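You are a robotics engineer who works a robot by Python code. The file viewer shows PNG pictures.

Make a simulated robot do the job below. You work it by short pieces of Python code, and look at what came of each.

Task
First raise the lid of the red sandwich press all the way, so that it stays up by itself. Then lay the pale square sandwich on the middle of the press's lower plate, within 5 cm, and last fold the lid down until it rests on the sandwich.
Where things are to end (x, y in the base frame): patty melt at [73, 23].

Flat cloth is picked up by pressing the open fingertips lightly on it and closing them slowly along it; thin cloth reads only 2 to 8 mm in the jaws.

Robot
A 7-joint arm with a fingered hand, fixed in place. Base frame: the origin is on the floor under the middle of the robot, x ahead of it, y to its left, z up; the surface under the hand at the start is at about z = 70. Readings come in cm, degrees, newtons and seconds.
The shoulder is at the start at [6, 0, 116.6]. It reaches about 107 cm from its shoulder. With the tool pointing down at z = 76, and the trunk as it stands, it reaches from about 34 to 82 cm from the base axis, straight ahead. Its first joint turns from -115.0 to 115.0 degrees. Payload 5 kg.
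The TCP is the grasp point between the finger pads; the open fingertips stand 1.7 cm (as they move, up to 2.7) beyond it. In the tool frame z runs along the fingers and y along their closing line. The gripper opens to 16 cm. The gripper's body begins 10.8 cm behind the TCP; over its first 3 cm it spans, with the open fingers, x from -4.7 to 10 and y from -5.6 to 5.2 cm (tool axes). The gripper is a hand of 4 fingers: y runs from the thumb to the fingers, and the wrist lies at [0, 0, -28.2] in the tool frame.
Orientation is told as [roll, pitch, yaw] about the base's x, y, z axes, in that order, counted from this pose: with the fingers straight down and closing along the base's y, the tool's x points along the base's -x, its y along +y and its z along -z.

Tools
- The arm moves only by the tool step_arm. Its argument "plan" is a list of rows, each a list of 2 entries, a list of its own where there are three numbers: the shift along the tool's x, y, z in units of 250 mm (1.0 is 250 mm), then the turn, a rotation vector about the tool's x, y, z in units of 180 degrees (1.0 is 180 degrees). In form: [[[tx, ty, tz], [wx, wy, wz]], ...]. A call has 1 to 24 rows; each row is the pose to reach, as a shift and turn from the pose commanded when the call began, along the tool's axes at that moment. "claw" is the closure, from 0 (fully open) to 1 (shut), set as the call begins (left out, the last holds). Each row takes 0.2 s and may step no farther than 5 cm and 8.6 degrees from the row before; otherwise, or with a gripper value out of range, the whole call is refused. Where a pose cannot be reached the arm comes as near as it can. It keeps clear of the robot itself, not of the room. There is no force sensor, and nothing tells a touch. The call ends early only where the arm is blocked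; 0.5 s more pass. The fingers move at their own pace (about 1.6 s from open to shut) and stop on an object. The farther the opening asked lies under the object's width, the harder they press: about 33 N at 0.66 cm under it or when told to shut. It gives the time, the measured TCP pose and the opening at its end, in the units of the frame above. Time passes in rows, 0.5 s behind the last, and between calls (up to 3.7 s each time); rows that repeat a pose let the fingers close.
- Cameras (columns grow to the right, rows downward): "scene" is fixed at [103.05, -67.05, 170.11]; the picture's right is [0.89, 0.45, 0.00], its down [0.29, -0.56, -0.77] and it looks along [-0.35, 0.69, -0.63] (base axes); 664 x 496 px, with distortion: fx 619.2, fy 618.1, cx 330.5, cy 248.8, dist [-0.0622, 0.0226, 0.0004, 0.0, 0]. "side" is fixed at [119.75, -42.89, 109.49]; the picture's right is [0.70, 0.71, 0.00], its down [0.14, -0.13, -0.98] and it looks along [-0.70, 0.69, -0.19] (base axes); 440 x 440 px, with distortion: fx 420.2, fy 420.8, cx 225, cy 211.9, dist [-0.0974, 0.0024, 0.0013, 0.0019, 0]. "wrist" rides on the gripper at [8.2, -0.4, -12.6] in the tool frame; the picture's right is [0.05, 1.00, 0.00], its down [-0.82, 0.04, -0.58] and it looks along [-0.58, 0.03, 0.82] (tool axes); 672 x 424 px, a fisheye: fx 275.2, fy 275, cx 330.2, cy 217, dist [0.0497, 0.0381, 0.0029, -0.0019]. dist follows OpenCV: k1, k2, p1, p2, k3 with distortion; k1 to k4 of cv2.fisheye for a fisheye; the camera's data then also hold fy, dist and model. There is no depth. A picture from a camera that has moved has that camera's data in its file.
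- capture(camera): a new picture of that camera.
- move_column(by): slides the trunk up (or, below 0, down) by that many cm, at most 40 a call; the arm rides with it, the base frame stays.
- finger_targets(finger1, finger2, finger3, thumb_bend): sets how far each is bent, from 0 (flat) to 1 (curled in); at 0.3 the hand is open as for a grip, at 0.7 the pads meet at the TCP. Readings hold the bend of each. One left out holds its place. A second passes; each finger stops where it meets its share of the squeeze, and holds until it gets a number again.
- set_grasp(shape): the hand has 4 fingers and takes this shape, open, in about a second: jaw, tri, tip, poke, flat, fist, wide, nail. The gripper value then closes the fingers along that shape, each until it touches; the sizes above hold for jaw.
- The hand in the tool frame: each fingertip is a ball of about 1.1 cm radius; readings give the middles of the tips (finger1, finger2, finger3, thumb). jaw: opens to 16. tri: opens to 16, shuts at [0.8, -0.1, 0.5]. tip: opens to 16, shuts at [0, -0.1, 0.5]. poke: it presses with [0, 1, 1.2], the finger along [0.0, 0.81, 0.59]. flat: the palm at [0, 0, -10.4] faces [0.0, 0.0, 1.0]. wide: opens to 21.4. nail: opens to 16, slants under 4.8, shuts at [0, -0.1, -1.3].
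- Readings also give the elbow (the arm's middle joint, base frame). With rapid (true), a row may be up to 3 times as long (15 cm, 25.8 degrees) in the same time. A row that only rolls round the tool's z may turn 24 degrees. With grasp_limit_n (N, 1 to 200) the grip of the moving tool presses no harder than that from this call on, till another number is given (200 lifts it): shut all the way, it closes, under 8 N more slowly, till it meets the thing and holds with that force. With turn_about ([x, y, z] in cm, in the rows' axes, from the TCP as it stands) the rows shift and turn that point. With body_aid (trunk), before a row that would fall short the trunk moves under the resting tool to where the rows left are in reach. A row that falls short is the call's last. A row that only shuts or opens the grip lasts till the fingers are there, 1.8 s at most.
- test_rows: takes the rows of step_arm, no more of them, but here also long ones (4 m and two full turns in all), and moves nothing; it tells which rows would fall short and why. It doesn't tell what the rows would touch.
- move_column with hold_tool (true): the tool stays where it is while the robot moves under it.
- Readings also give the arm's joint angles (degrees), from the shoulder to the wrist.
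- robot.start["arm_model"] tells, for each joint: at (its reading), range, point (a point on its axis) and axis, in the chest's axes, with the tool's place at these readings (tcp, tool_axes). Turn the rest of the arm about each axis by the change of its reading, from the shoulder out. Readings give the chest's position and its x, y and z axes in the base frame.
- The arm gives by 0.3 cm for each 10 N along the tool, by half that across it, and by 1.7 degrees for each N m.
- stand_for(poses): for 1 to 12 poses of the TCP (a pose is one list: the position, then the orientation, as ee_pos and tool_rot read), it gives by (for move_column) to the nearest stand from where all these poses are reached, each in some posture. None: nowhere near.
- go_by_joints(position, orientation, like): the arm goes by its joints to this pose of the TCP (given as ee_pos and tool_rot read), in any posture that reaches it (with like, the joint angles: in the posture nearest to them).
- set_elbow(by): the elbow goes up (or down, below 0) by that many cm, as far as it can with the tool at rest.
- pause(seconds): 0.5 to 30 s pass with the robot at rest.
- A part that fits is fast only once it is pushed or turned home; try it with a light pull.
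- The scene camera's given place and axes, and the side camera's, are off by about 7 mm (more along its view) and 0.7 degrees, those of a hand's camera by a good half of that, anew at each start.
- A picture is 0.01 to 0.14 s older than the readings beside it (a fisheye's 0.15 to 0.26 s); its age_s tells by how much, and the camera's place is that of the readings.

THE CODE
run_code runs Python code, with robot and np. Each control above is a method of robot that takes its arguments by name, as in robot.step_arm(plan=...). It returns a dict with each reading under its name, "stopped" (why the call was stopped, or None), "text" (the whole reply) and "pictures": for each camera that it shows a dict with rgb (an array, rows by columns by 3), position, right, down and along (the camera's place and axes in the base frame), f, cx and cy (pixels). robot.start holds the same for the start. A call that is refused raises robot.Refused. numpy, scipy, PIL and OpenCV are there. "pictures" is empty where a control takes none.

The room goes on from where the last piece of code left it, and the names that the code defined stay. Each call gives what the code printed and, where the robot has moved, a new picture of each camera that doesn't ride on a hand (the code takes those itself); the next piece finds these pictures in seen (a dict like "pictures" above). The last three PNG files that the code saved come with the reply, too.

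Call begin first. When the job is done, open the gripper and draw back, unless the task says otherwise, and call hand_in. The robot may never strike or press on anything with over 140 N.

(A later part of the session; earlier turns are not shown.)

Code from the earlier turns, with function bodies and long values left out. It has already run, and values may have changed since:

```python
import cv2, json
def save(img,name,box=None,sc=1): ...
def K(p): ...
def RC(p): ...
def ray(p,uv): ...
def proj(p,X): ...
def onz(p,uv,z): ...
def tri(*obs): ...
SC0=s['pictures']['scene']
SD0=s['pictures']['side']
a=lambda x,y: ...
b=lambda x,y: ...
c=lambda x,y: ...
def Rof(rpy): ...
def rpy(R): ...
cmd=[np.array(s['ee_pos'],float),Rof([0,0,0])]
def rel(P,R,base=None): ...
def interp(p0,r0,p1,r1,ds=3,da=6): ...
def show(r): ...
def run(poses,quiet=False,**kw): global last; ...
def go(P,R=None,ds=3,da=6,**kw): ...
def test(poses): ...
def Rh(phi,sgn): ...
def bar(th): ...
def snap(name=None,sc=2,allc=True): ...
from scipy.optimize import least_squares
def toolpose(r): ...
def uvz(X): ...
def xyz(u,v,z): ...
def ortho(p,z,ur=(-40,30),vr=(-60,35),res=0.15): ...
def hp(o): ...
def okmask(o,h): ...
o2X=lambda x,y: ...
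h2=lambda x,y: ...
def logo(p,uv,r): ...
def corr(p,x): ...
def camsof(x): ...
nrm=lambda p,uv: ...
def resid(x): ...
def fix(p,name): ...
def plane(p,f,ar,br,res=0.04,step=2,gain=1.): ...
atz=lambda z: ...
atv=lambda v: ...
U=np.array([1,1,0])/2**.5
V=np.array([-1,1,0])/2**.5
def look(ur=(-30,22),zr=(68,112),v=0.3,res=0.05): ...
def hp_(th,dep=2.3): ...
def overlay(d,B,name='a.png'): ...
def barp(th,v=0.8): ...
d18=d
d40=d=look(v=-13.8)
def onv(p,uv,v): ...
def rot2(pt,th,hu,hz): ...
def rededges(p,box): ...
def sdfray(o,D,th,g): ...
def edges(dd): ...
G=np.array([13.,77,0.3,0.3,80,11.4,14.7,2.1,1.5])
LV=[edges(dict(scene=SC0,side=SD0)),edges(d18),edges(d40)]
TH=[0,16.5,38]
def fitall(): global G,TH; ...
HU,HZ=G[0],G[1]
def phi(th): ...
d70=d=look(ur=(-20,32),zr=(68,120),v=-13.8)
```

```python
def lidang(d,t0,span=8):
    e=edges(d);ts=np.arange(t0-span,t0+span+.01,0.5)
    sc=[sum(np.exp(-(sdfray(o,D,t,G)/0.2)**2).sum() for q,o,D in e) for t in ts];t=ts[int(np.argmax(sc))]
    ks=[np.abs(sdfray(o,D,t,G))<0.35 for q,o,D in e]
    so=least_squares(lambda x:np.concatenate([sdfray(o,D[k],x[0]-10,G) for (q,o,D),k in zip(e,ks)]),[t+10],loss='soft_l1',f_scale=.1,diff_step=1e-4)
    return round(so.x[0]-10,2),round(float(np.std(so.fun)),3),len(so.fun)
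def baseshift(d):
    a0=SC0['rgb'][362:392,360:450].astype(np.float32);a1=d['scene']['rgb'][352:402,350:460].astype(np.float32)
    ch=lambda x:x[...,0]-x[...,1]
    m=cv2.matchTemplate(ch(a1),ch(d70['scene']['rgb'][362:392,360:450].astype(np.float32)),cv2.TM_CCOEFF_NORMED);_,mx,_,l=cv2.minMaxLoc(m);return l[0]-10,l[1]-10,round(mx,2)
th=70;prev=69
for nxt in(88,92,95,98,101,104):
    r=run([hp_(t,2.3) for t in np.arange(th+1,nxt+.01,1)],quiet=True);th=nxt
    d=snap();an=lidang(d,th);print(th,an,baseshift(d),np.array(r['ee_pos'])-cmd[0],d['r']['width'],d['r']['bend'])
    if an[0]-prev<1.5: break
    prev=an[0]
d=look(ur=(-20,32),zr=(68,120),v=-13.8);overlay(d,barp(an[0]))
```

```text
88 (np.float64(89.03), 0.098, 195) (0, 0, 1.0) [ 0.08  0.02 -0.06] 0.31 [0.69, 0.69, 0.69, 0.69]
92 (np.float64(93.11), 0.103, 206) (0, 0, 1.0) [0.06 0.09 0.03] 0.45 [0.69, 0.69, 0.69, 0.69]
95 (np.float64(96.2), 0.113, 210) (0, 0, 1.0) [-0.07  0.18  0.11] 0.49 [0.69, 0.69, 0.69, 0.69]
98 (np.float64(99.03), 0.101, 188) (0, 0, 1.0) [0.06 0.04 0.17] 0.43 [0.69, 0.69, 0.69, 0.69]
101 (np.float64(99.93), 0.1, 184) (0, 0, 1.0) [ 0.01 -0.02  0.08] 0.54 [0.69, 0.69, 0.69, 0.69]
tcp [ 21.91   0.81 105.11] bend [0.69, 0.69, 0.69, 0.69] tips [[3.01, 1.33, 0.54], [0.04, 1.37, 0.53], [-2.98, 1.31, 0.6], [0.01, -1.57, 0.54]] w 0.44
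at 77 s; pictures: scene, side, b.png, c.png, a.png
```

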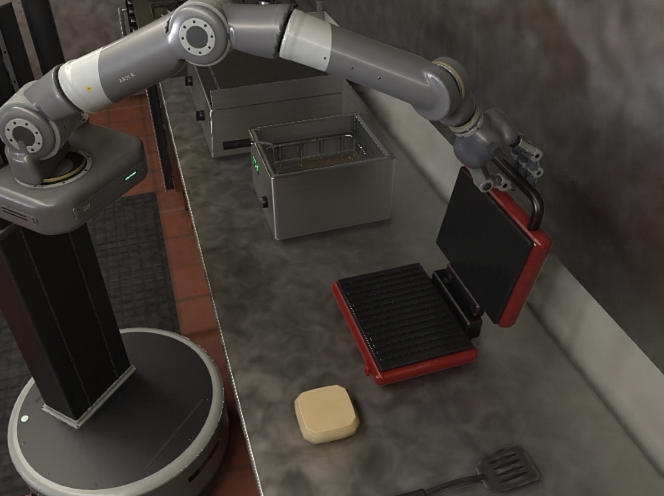

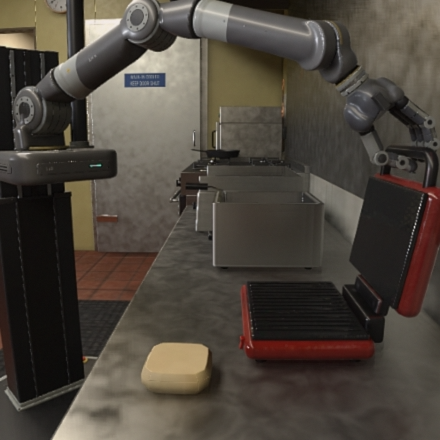

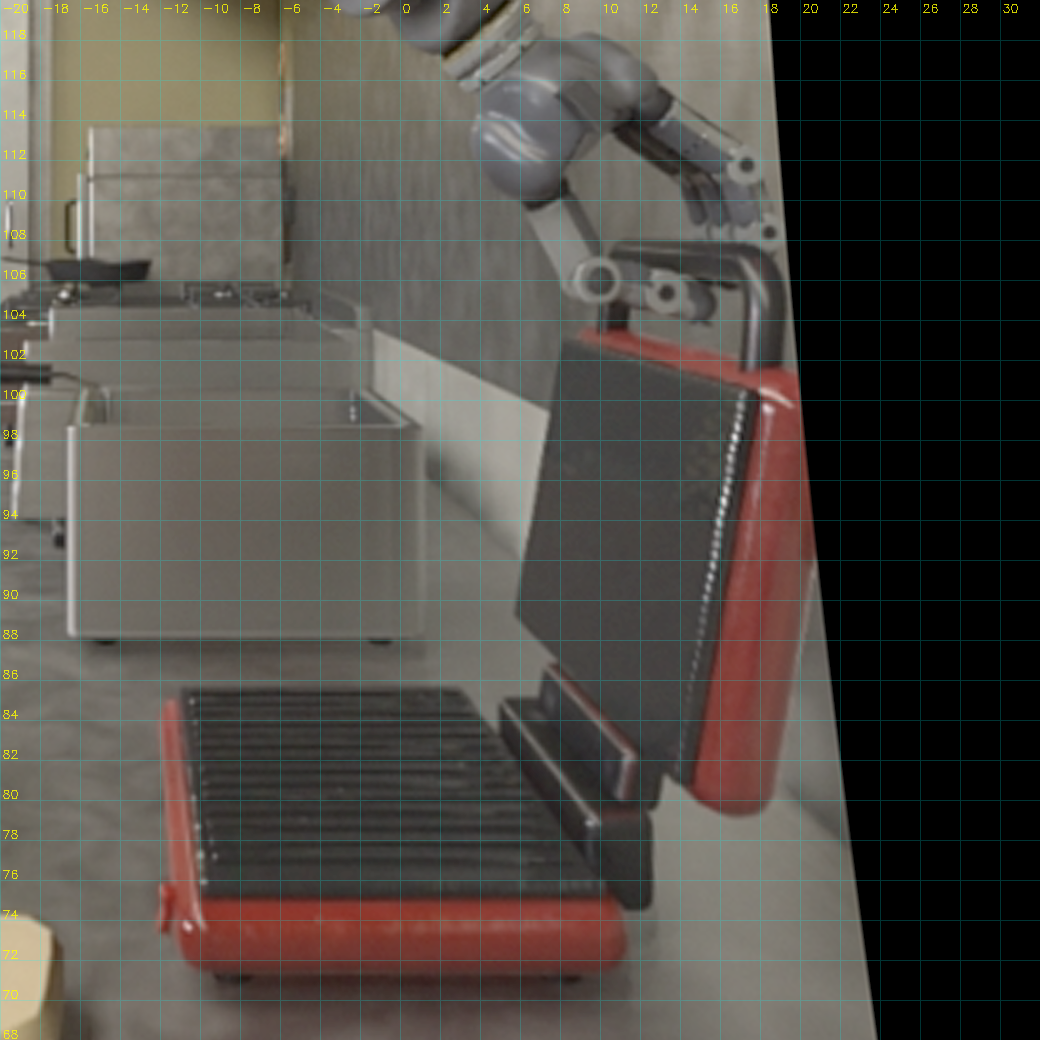

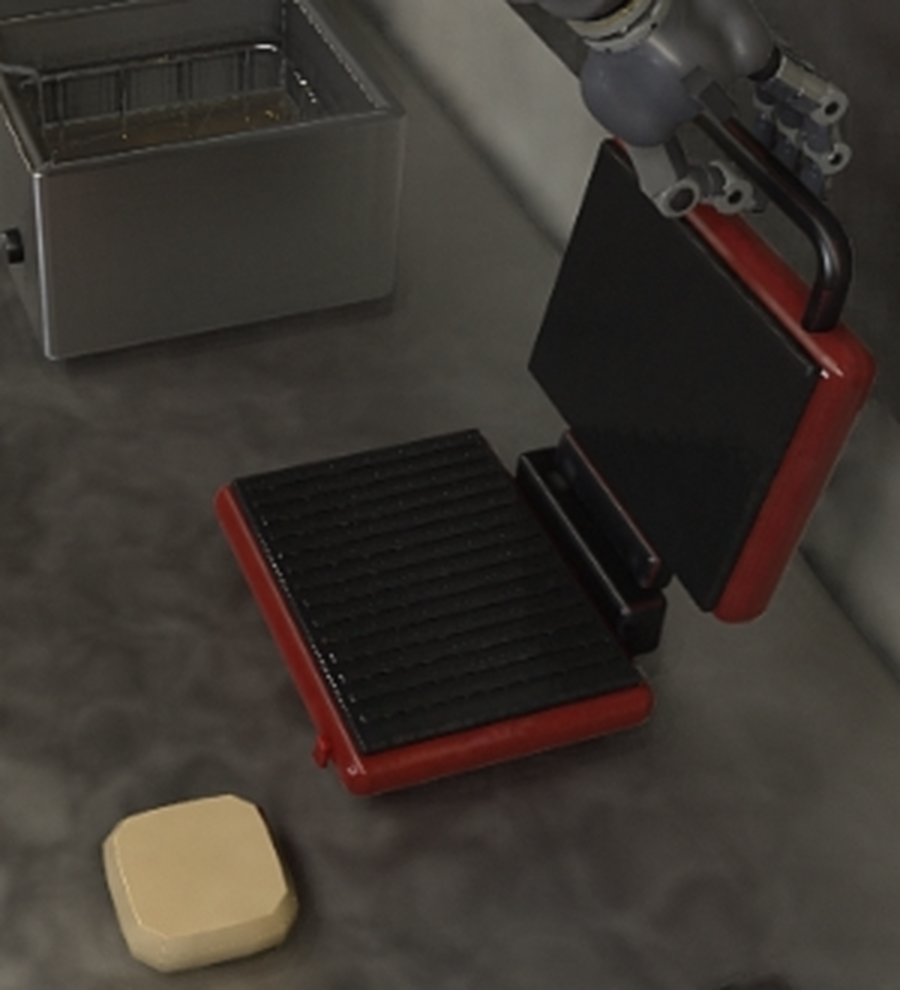

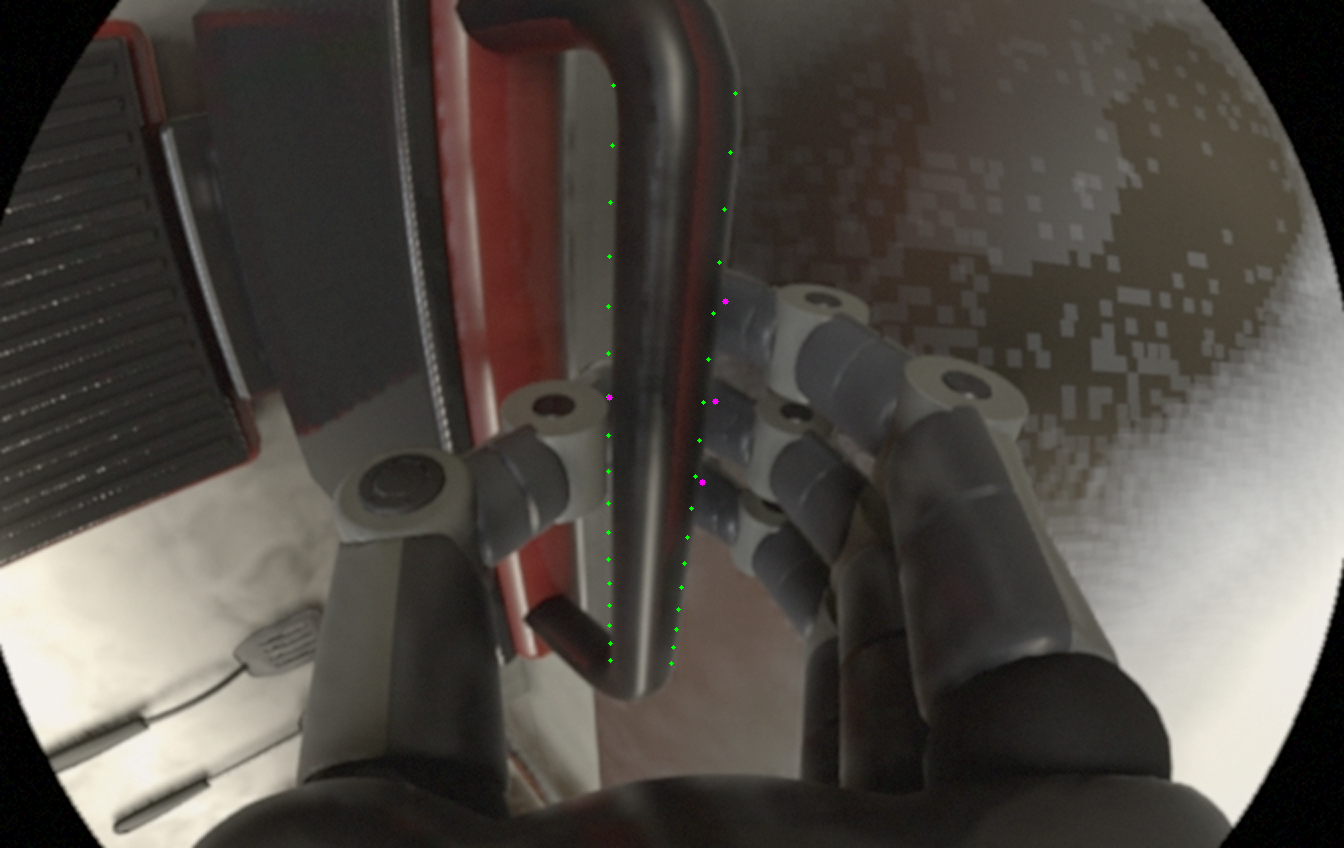

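```python
run([hp_(100.3,2.1),hp_(100,1.9)],quiet=True)
P,R=hp_(100,1.8); P=P+0.2*R[:,1]
run([(P,R)]*3,claw=0.81)
go(P-5.5*R[:,2],R,ds=0.6)
go(P-14*R[:,2],R,ds=2)
d=look(ur=(-20,32),zr=(68,120),v=-13.8);print(lidang(d,100),baseshift(d))
```

```text
t 78.9 pos [87.46, 38.68, 105.7] rot [42.7, -0.1, -44.9] err [0.03 0.12 0.02] [ 0.   -0.14  0.1 ] w 3.31 stop None q [-22.9, 54.8, -5.7, 53.3, 24.5, 42.8, -57.1]
t 81.3 pos [84.82, 35.98, 109.89] rot [42.8, -0.1, -45.0] err [0.02 0.05 0.16] [ 0.07 -0.21  0.  ] w 2.98 stop None q [-22.3, 46.1, -6.2, 63.2, 26.5, 42.5, -60.2]
t 82.7 pos [80.76, 31.89, 115.91] rot [42.8, -0.1, -45.0] err [ 0.03  0.03 -0.07] [ 0.07 -0.21  0.  ] w 2.98 stop None q [-20.2, 35.0, -5.6, 73.3, 25.3, 44.6, -62.5]
tcp [ 11.76   0.78 115.91] bend [0.62, 0.63, 0.62, 0.63] tips [[3.02, 2.61, 0.56], [0.02, 2.62, 0.65], [-3.06, 2.64, 0.57], [0.0, -2.79, 0.39]] w 2.98
(np.float64(99.98), 0.092, 206) (0, 0, 1.0)
at 84 s; pictures: scene, side, a.png, b.png, c.png
```

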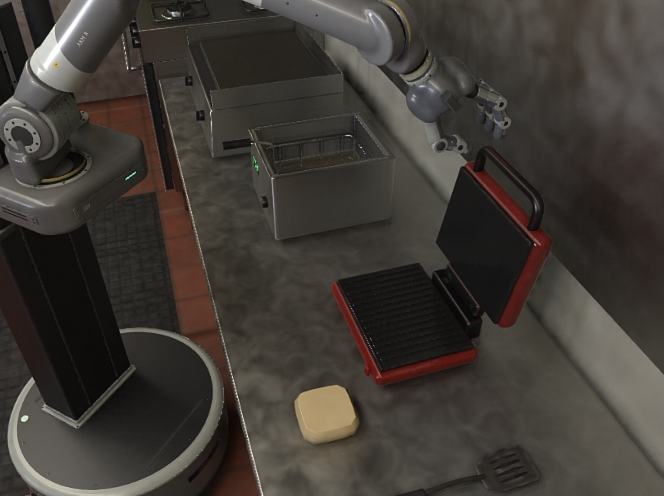

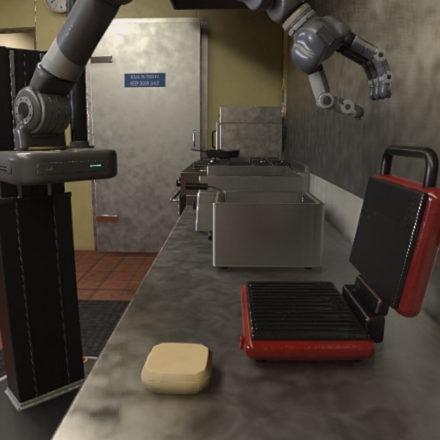

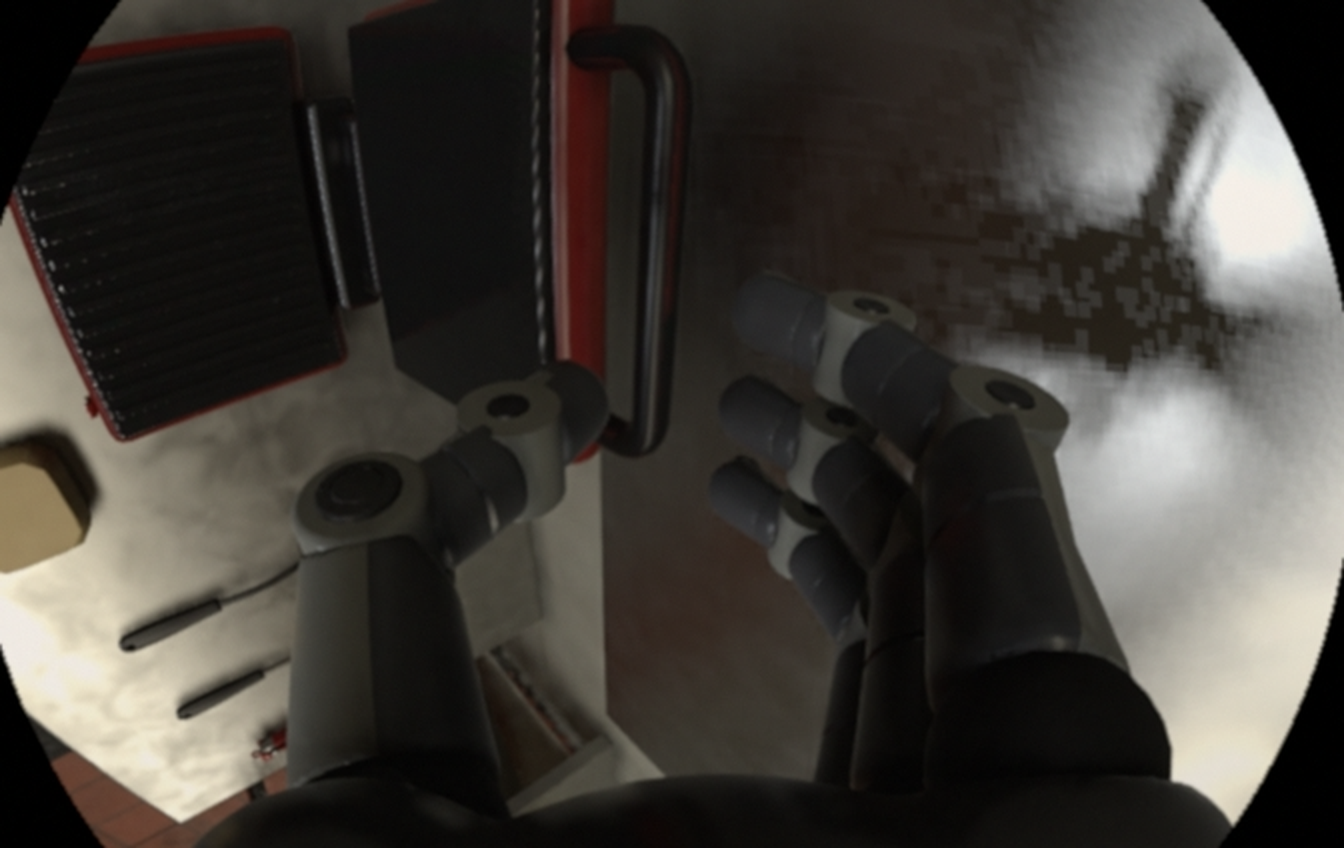

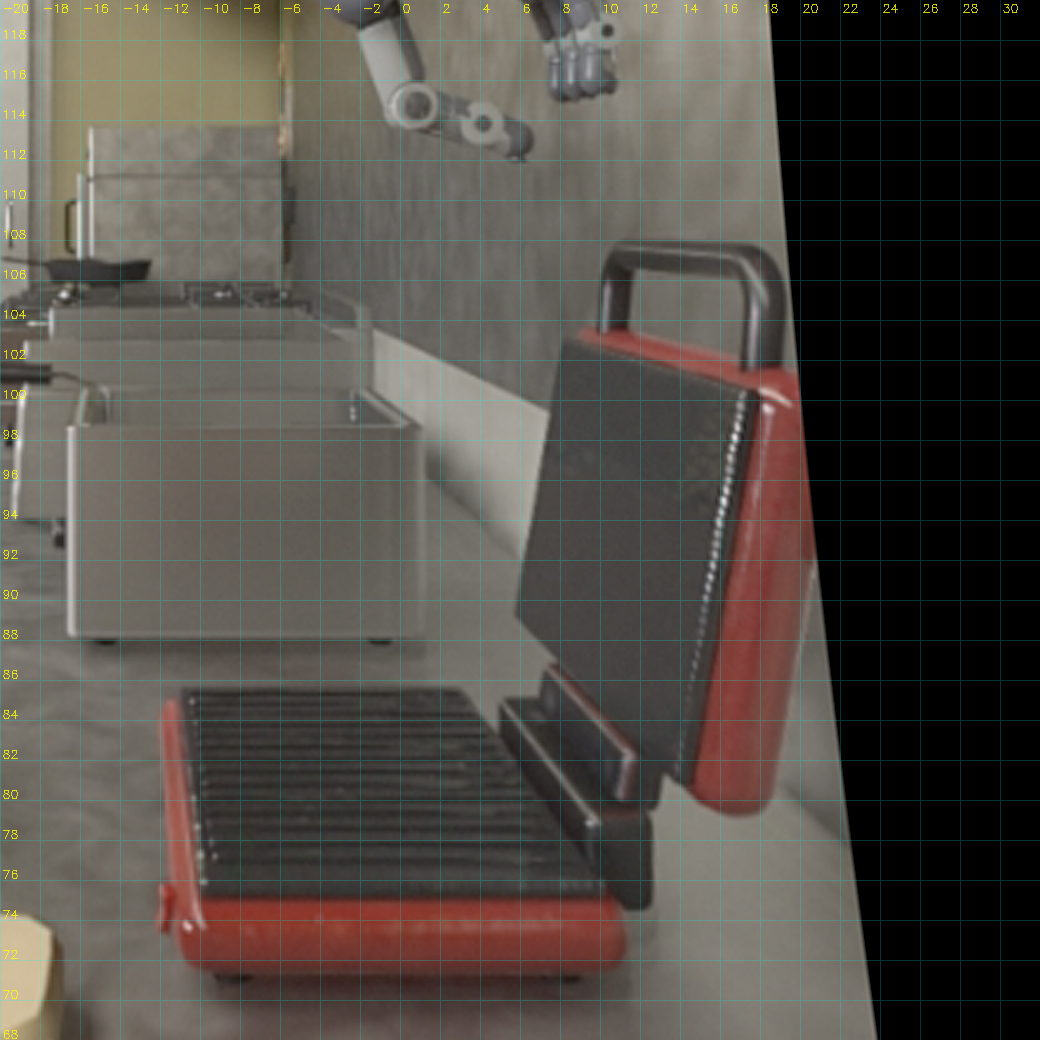

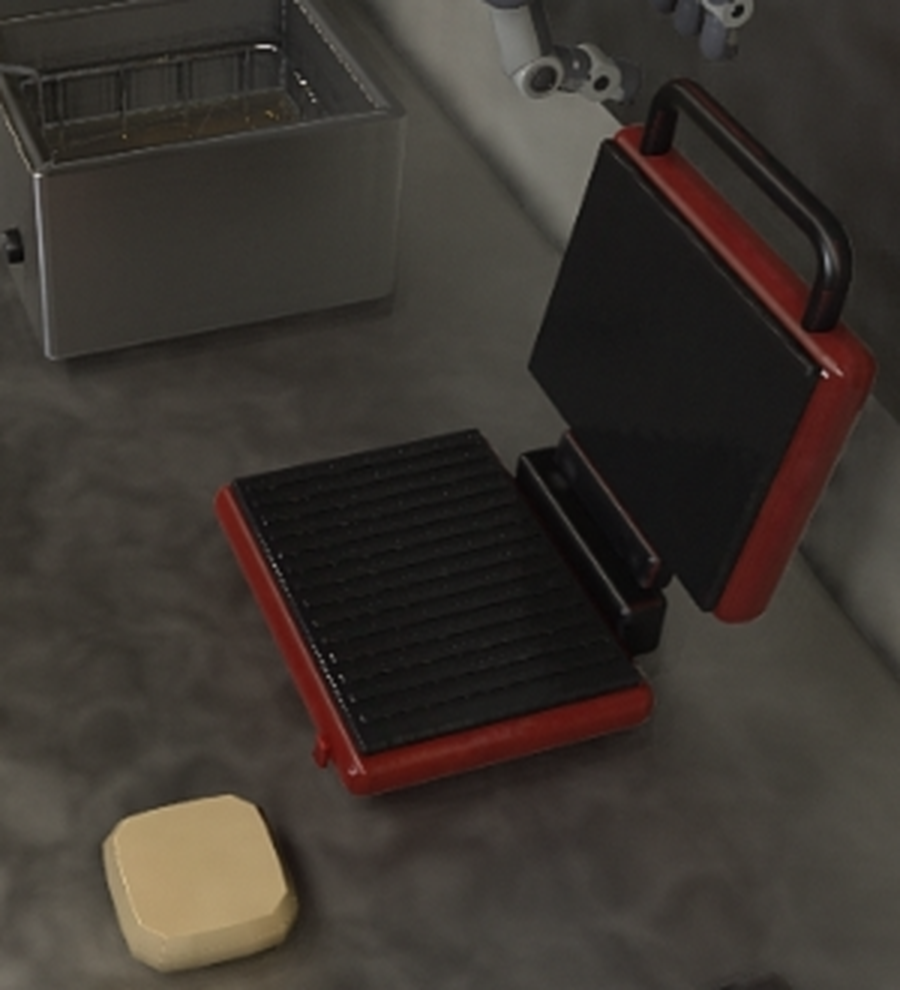

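```python
dopen=d
Rs=Rof([0,0,43])
S0=xyz(-22.15,-17.35,72.6)
test([(xyz(-8,0,108),Rh(90,1)),(xyz(-12,-3,98),Rs),(S0+[0,0,10],Rs),(S0,Rs),(S0+[0,0,12],Rs),(xyz(0,0,84),Rof([0,0,45])),(xyz(0,0,78),Rof([0,0,45]))])
go(xyz(-8,0,108),Rh(90,1),claw=0.12)
go(xyz(-10,-3,98),Rs); dpl=snap('a.png')
go(S0+[0,0,9],Rs); d=snap('b.png')
save(np.hstack([plane(fix(dpl['wrist'],'wrist'),atz(76.1),(-14,16),(-17,17),0.05,gain=2),plane(fix(dopen['wrist'],'wrist'),atz(76.1),(-14,16),(-17,17),0.05,gain=2),plane(fix(dopen['scene'],'scene'),atz(76.1),(-14,16),(-17,17),0.05,gain=2)]),'c.png')
```

```text
every row is in reach
fingertips at the last pose, as now bent (base frame): [[69.1, 22.7, 77.5], [71.2, 24.9, 77.5], [73.3, 27.0, 77.5], [75.0, 21.1, 77.7]]
t 85.7 pos [67.62, 17.49, 108.16] rot [0.0, 0.4, -45.1] err [0.28 0.15 0.16] [ 0.28  0.28 -0.1 ] w 14.0 stop None q [-28.3, 36.2, -20.1, 73.7, -12.4, 85.9, -61.9]
t 89.2 pos [68.12, 13.79, 97.97] rot [0.0, 0.1, 43.2] err [ 0.07 -0.02 -0.03] [-0.07  0.07  0.2 ] w 14.0 stop None q [-12.6, 39.9, -0.1, 80.8, -19.2, 69.7, -139.8]
t 92.4 pos [69.6, -4.81, 81.62] rot [0.1, 0.0, 43.0] err [-0.01  0.12  0.02] [ 0.07  0.07 -0.  ] w 14.0 stop None q [4.7, 54.1, 0.5, 81.7, -14.2, 51.5, -150.6]
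at 93 s; pictures: scene, side, a.png, b.png, c.png
```

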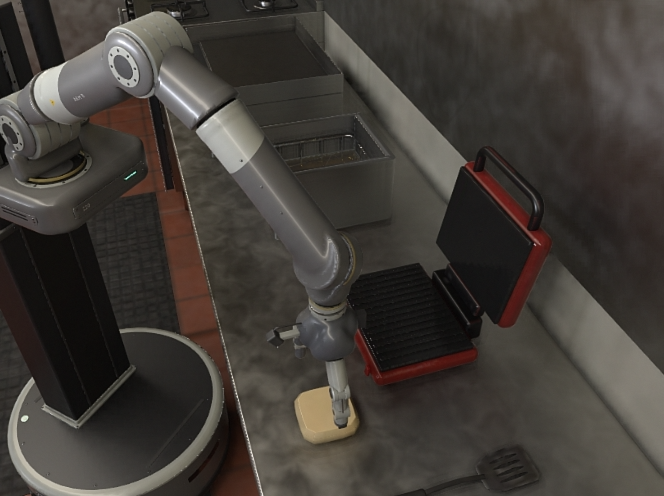

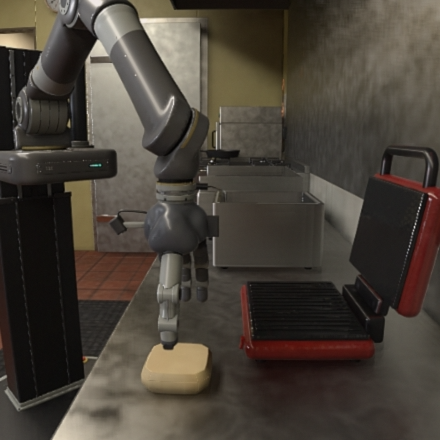

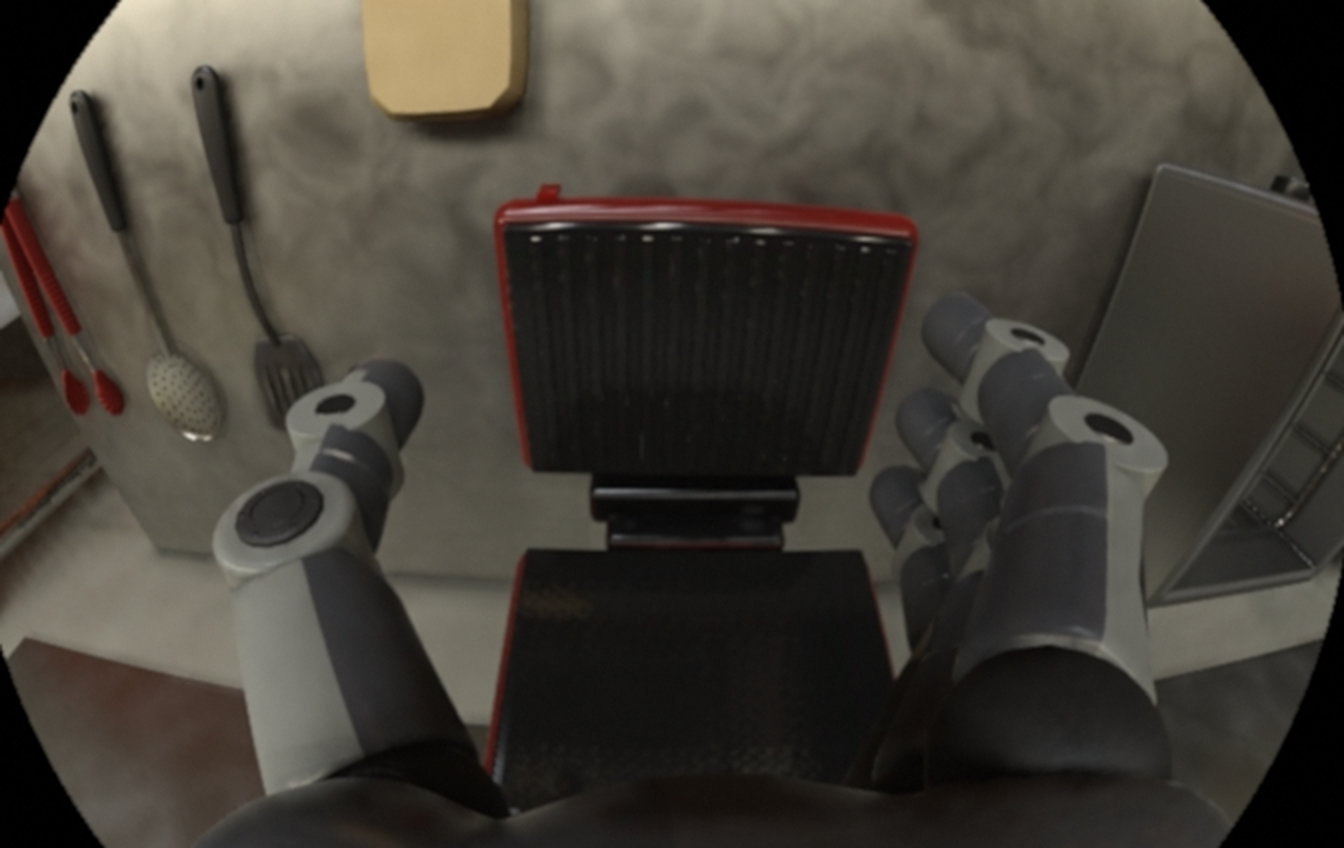

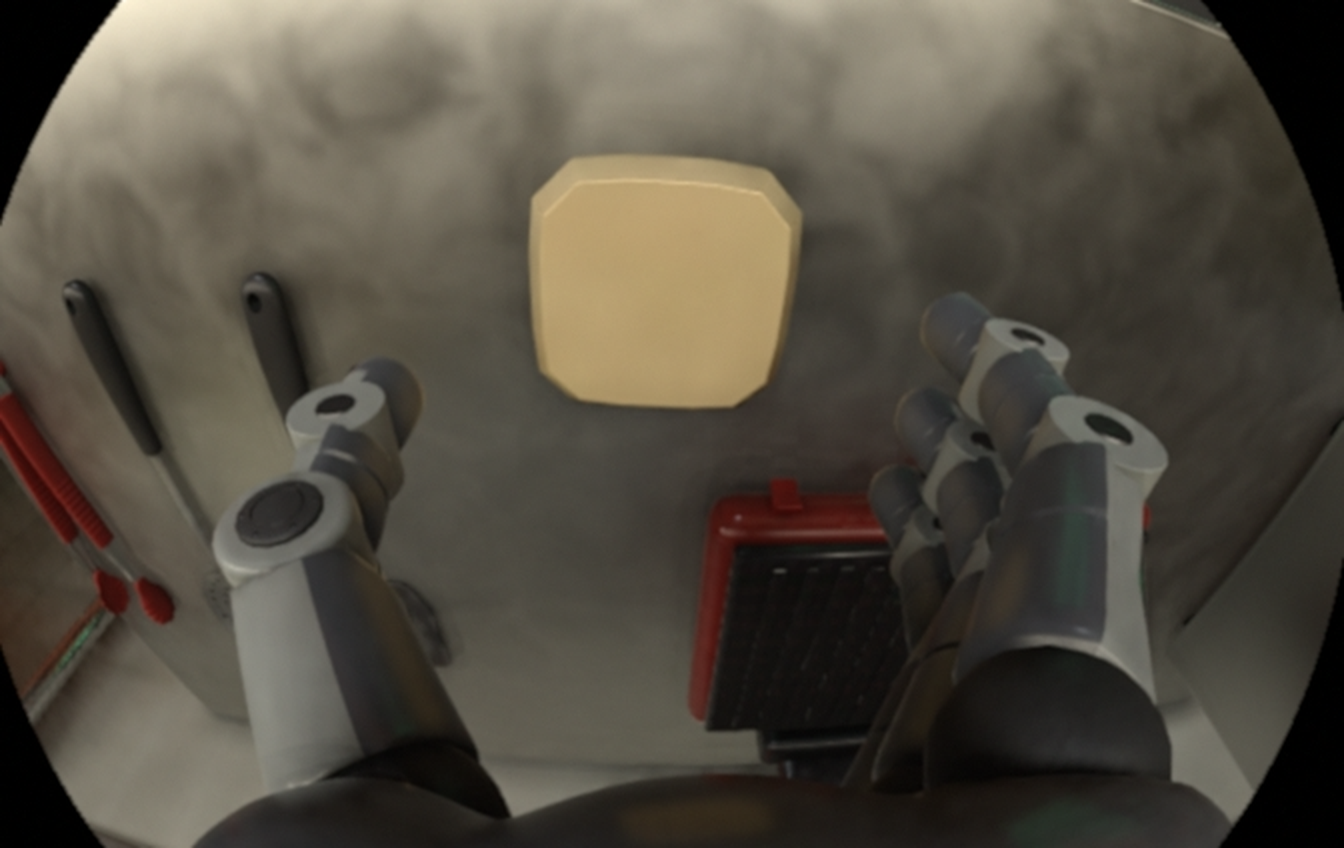

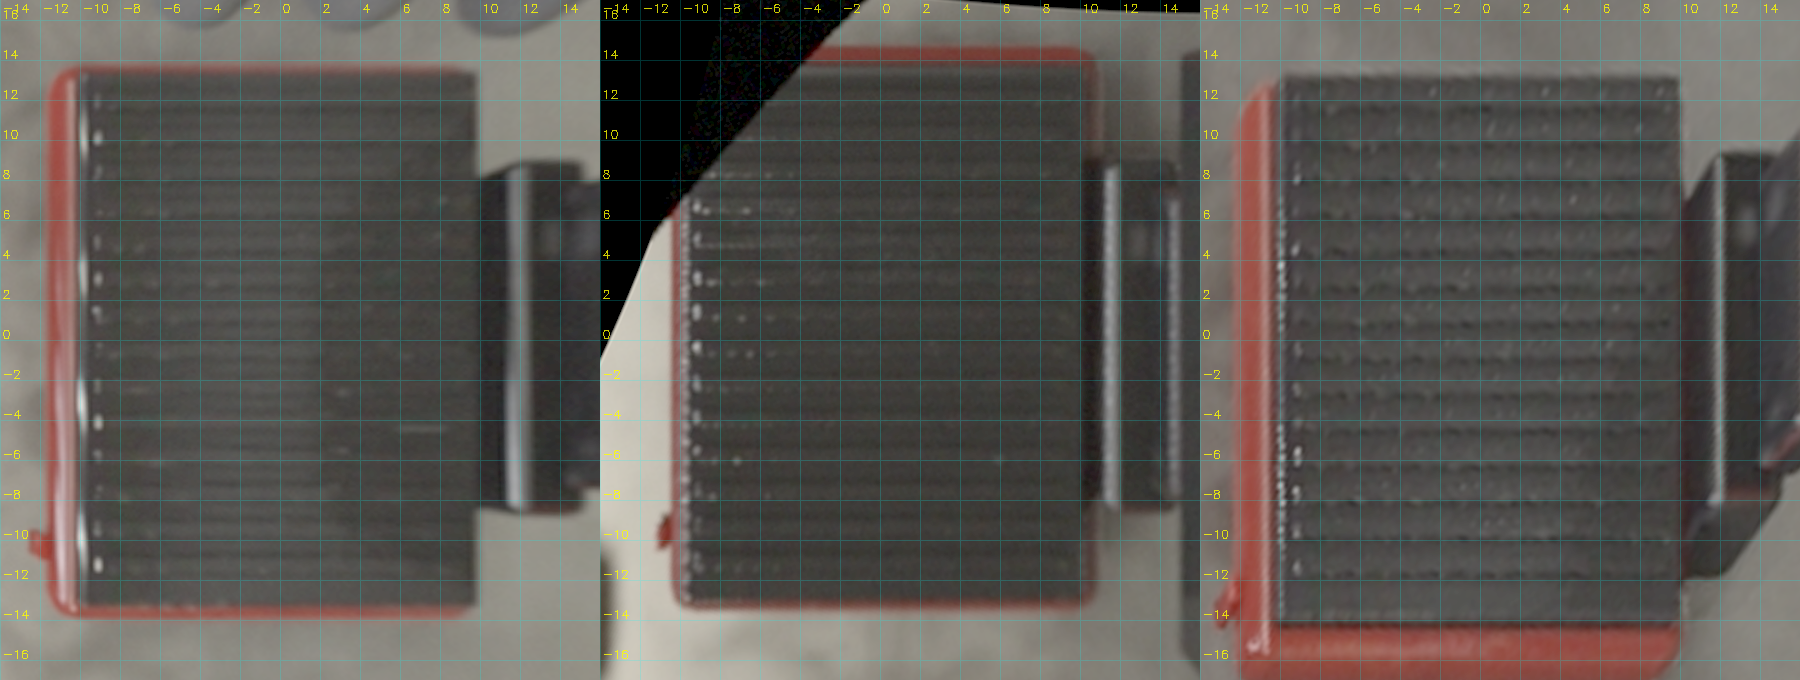

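```python
S0=xyz(-22.15,-17.25,72.55)
go(S0+[0,0,2],Rs,ds=1.5,quiet=True);go(S0,Rs,ds=0.5)
r=run([tuple(cmd)]*8,claw=0.6,grasp_limit_n=10);print(r['bend'],r['fingertips'])
d=look(ur=(-34,14),zr=(66,96),v=-22,res=0.04)
```

```text
t 96.0 pos [69.69, -4.94, 72.63] rot [0.0, 0.2, 43.1] err [ 0.15 -0.08  0.08] [-0.14  0.15  0.1 ] w 14.0 stop None q [4.6, 63.6, 0.3, 78.3, -12.1, 44.4, -148.6]
t 98.9 pos [69.68, -4.94, 72.65] rot [-0.1, 0.2, 43.1] err [ 0.14 -0.08  0.1 ] [-0.21  0.08  0.1 ] w 7.05 stop None q [4.5, 63.5, 0.3, 78.4, -12.1, 44.3, -148.5]
[0.54, 0.54, 0.55, 0.5] [[2.91, 4.22, 0.66], [-0.02, 4.23, 0.65], [-3.0, 4.09, 0.57], [0.04, -5.19, 0.4]]
tcp [-22.11 -17.4   72.67] bend [0.55, 0.55, 0.56, 0.51] tips [[2.97, 3.94, 0.55], [-0.01, 4.09, 0.59], [-3.0, 4.01, 0.63], [0.02, -5.01, 0.37]] w 6.76
at 101 s; pictures: scene, side, a.png, b.png, c.png
```

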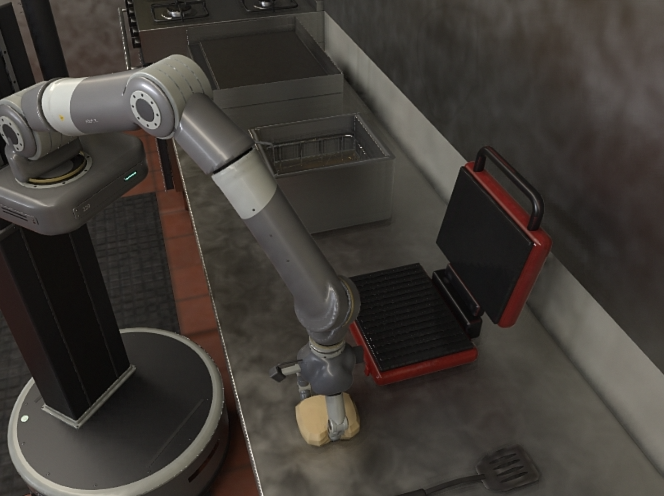

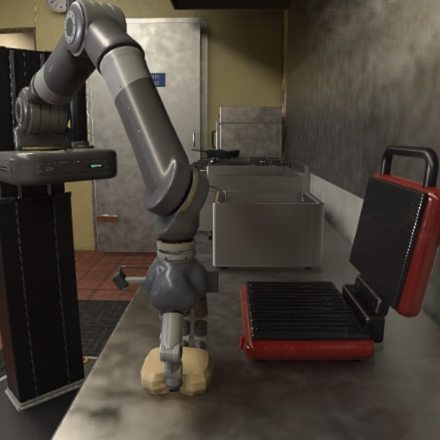

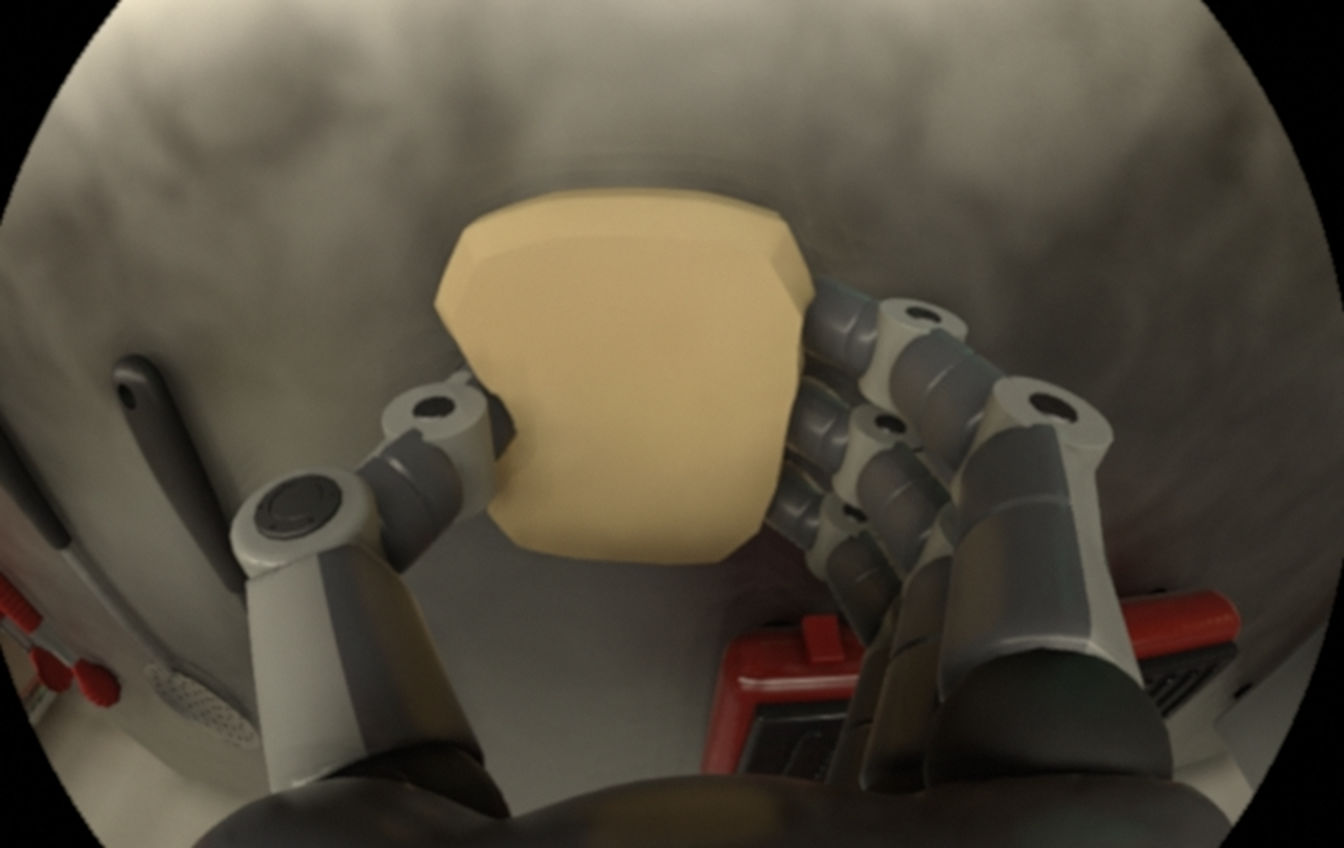

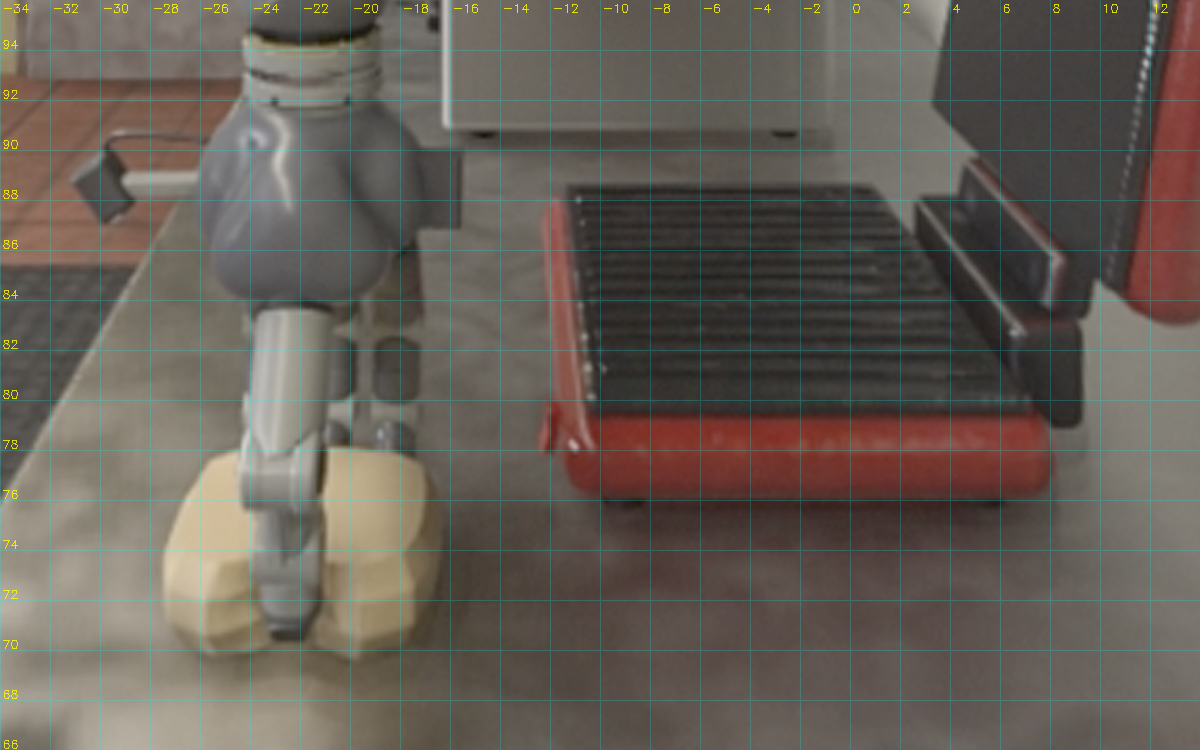

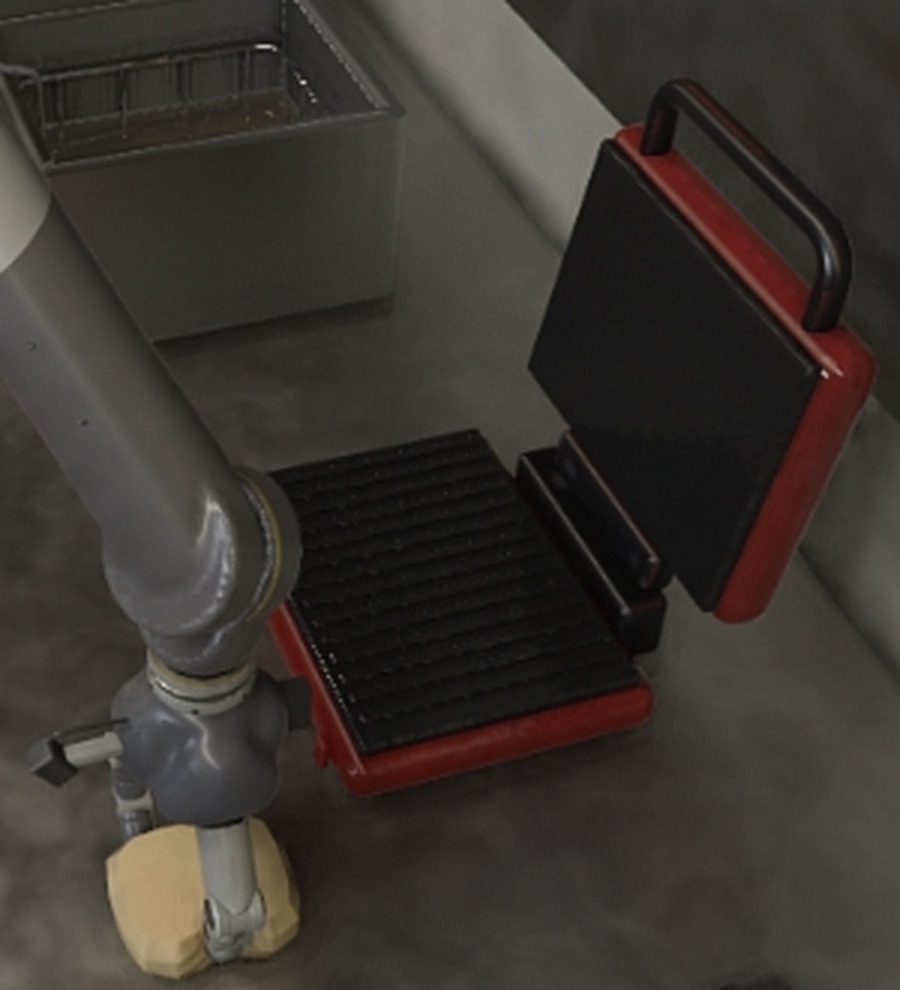

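```python
r=run([tuple(cmd)]*4,claw=0.48,grasp_limit_n=10);print(r['bend'],r['fingertips'])
go(S0+[0,0,2.5],Rs,ds=0.5)
d=look(ur=(-34,14),zr=(66,96),v=-22,res=0.04)
```

```text
t 104.5 pos [69.66, -4.93, 72.66] rot [-0.1, 0.1, 43.1] err [ 0.12 -0.07  0.11] [-0.14  0.    0.1 ] w 7.98 stop None q [4.5, 63.5, 0.3, 78.4, -12.1, 44.3, -148.5]
[0.51, 0.5, 0.51, 0.49] [[3.02, 4.91, 0.67], [0.02, 5.02, 0.72], [-3.0, 4.89, 0.54], [-0.08, -5.45, 0.44]]
t 106.1 pos [69.66, -4.9, 75.07] rot [0.0, 0.1, 43.1] err [ 0.12 -0.04  0.02] [-0.07  0.07  0.1 ] w 8.32 stop None q [4.6, 60.7, 0.5, 79.7, -12.7, 46.0, -148.9]
tcp [-22.09 -17.37  75.05] bend [0.5, 0.5, 0.51, 0.48] tips [[3.01, 5.0, 0.73], [0.02, 5.02, 0.72], [-3.1, 4.96, 0.69], [-0.02, -5.53, 0.44]] w 8.32
at 110 s; pictures: scene, side, a.png, b.png, c.png
```

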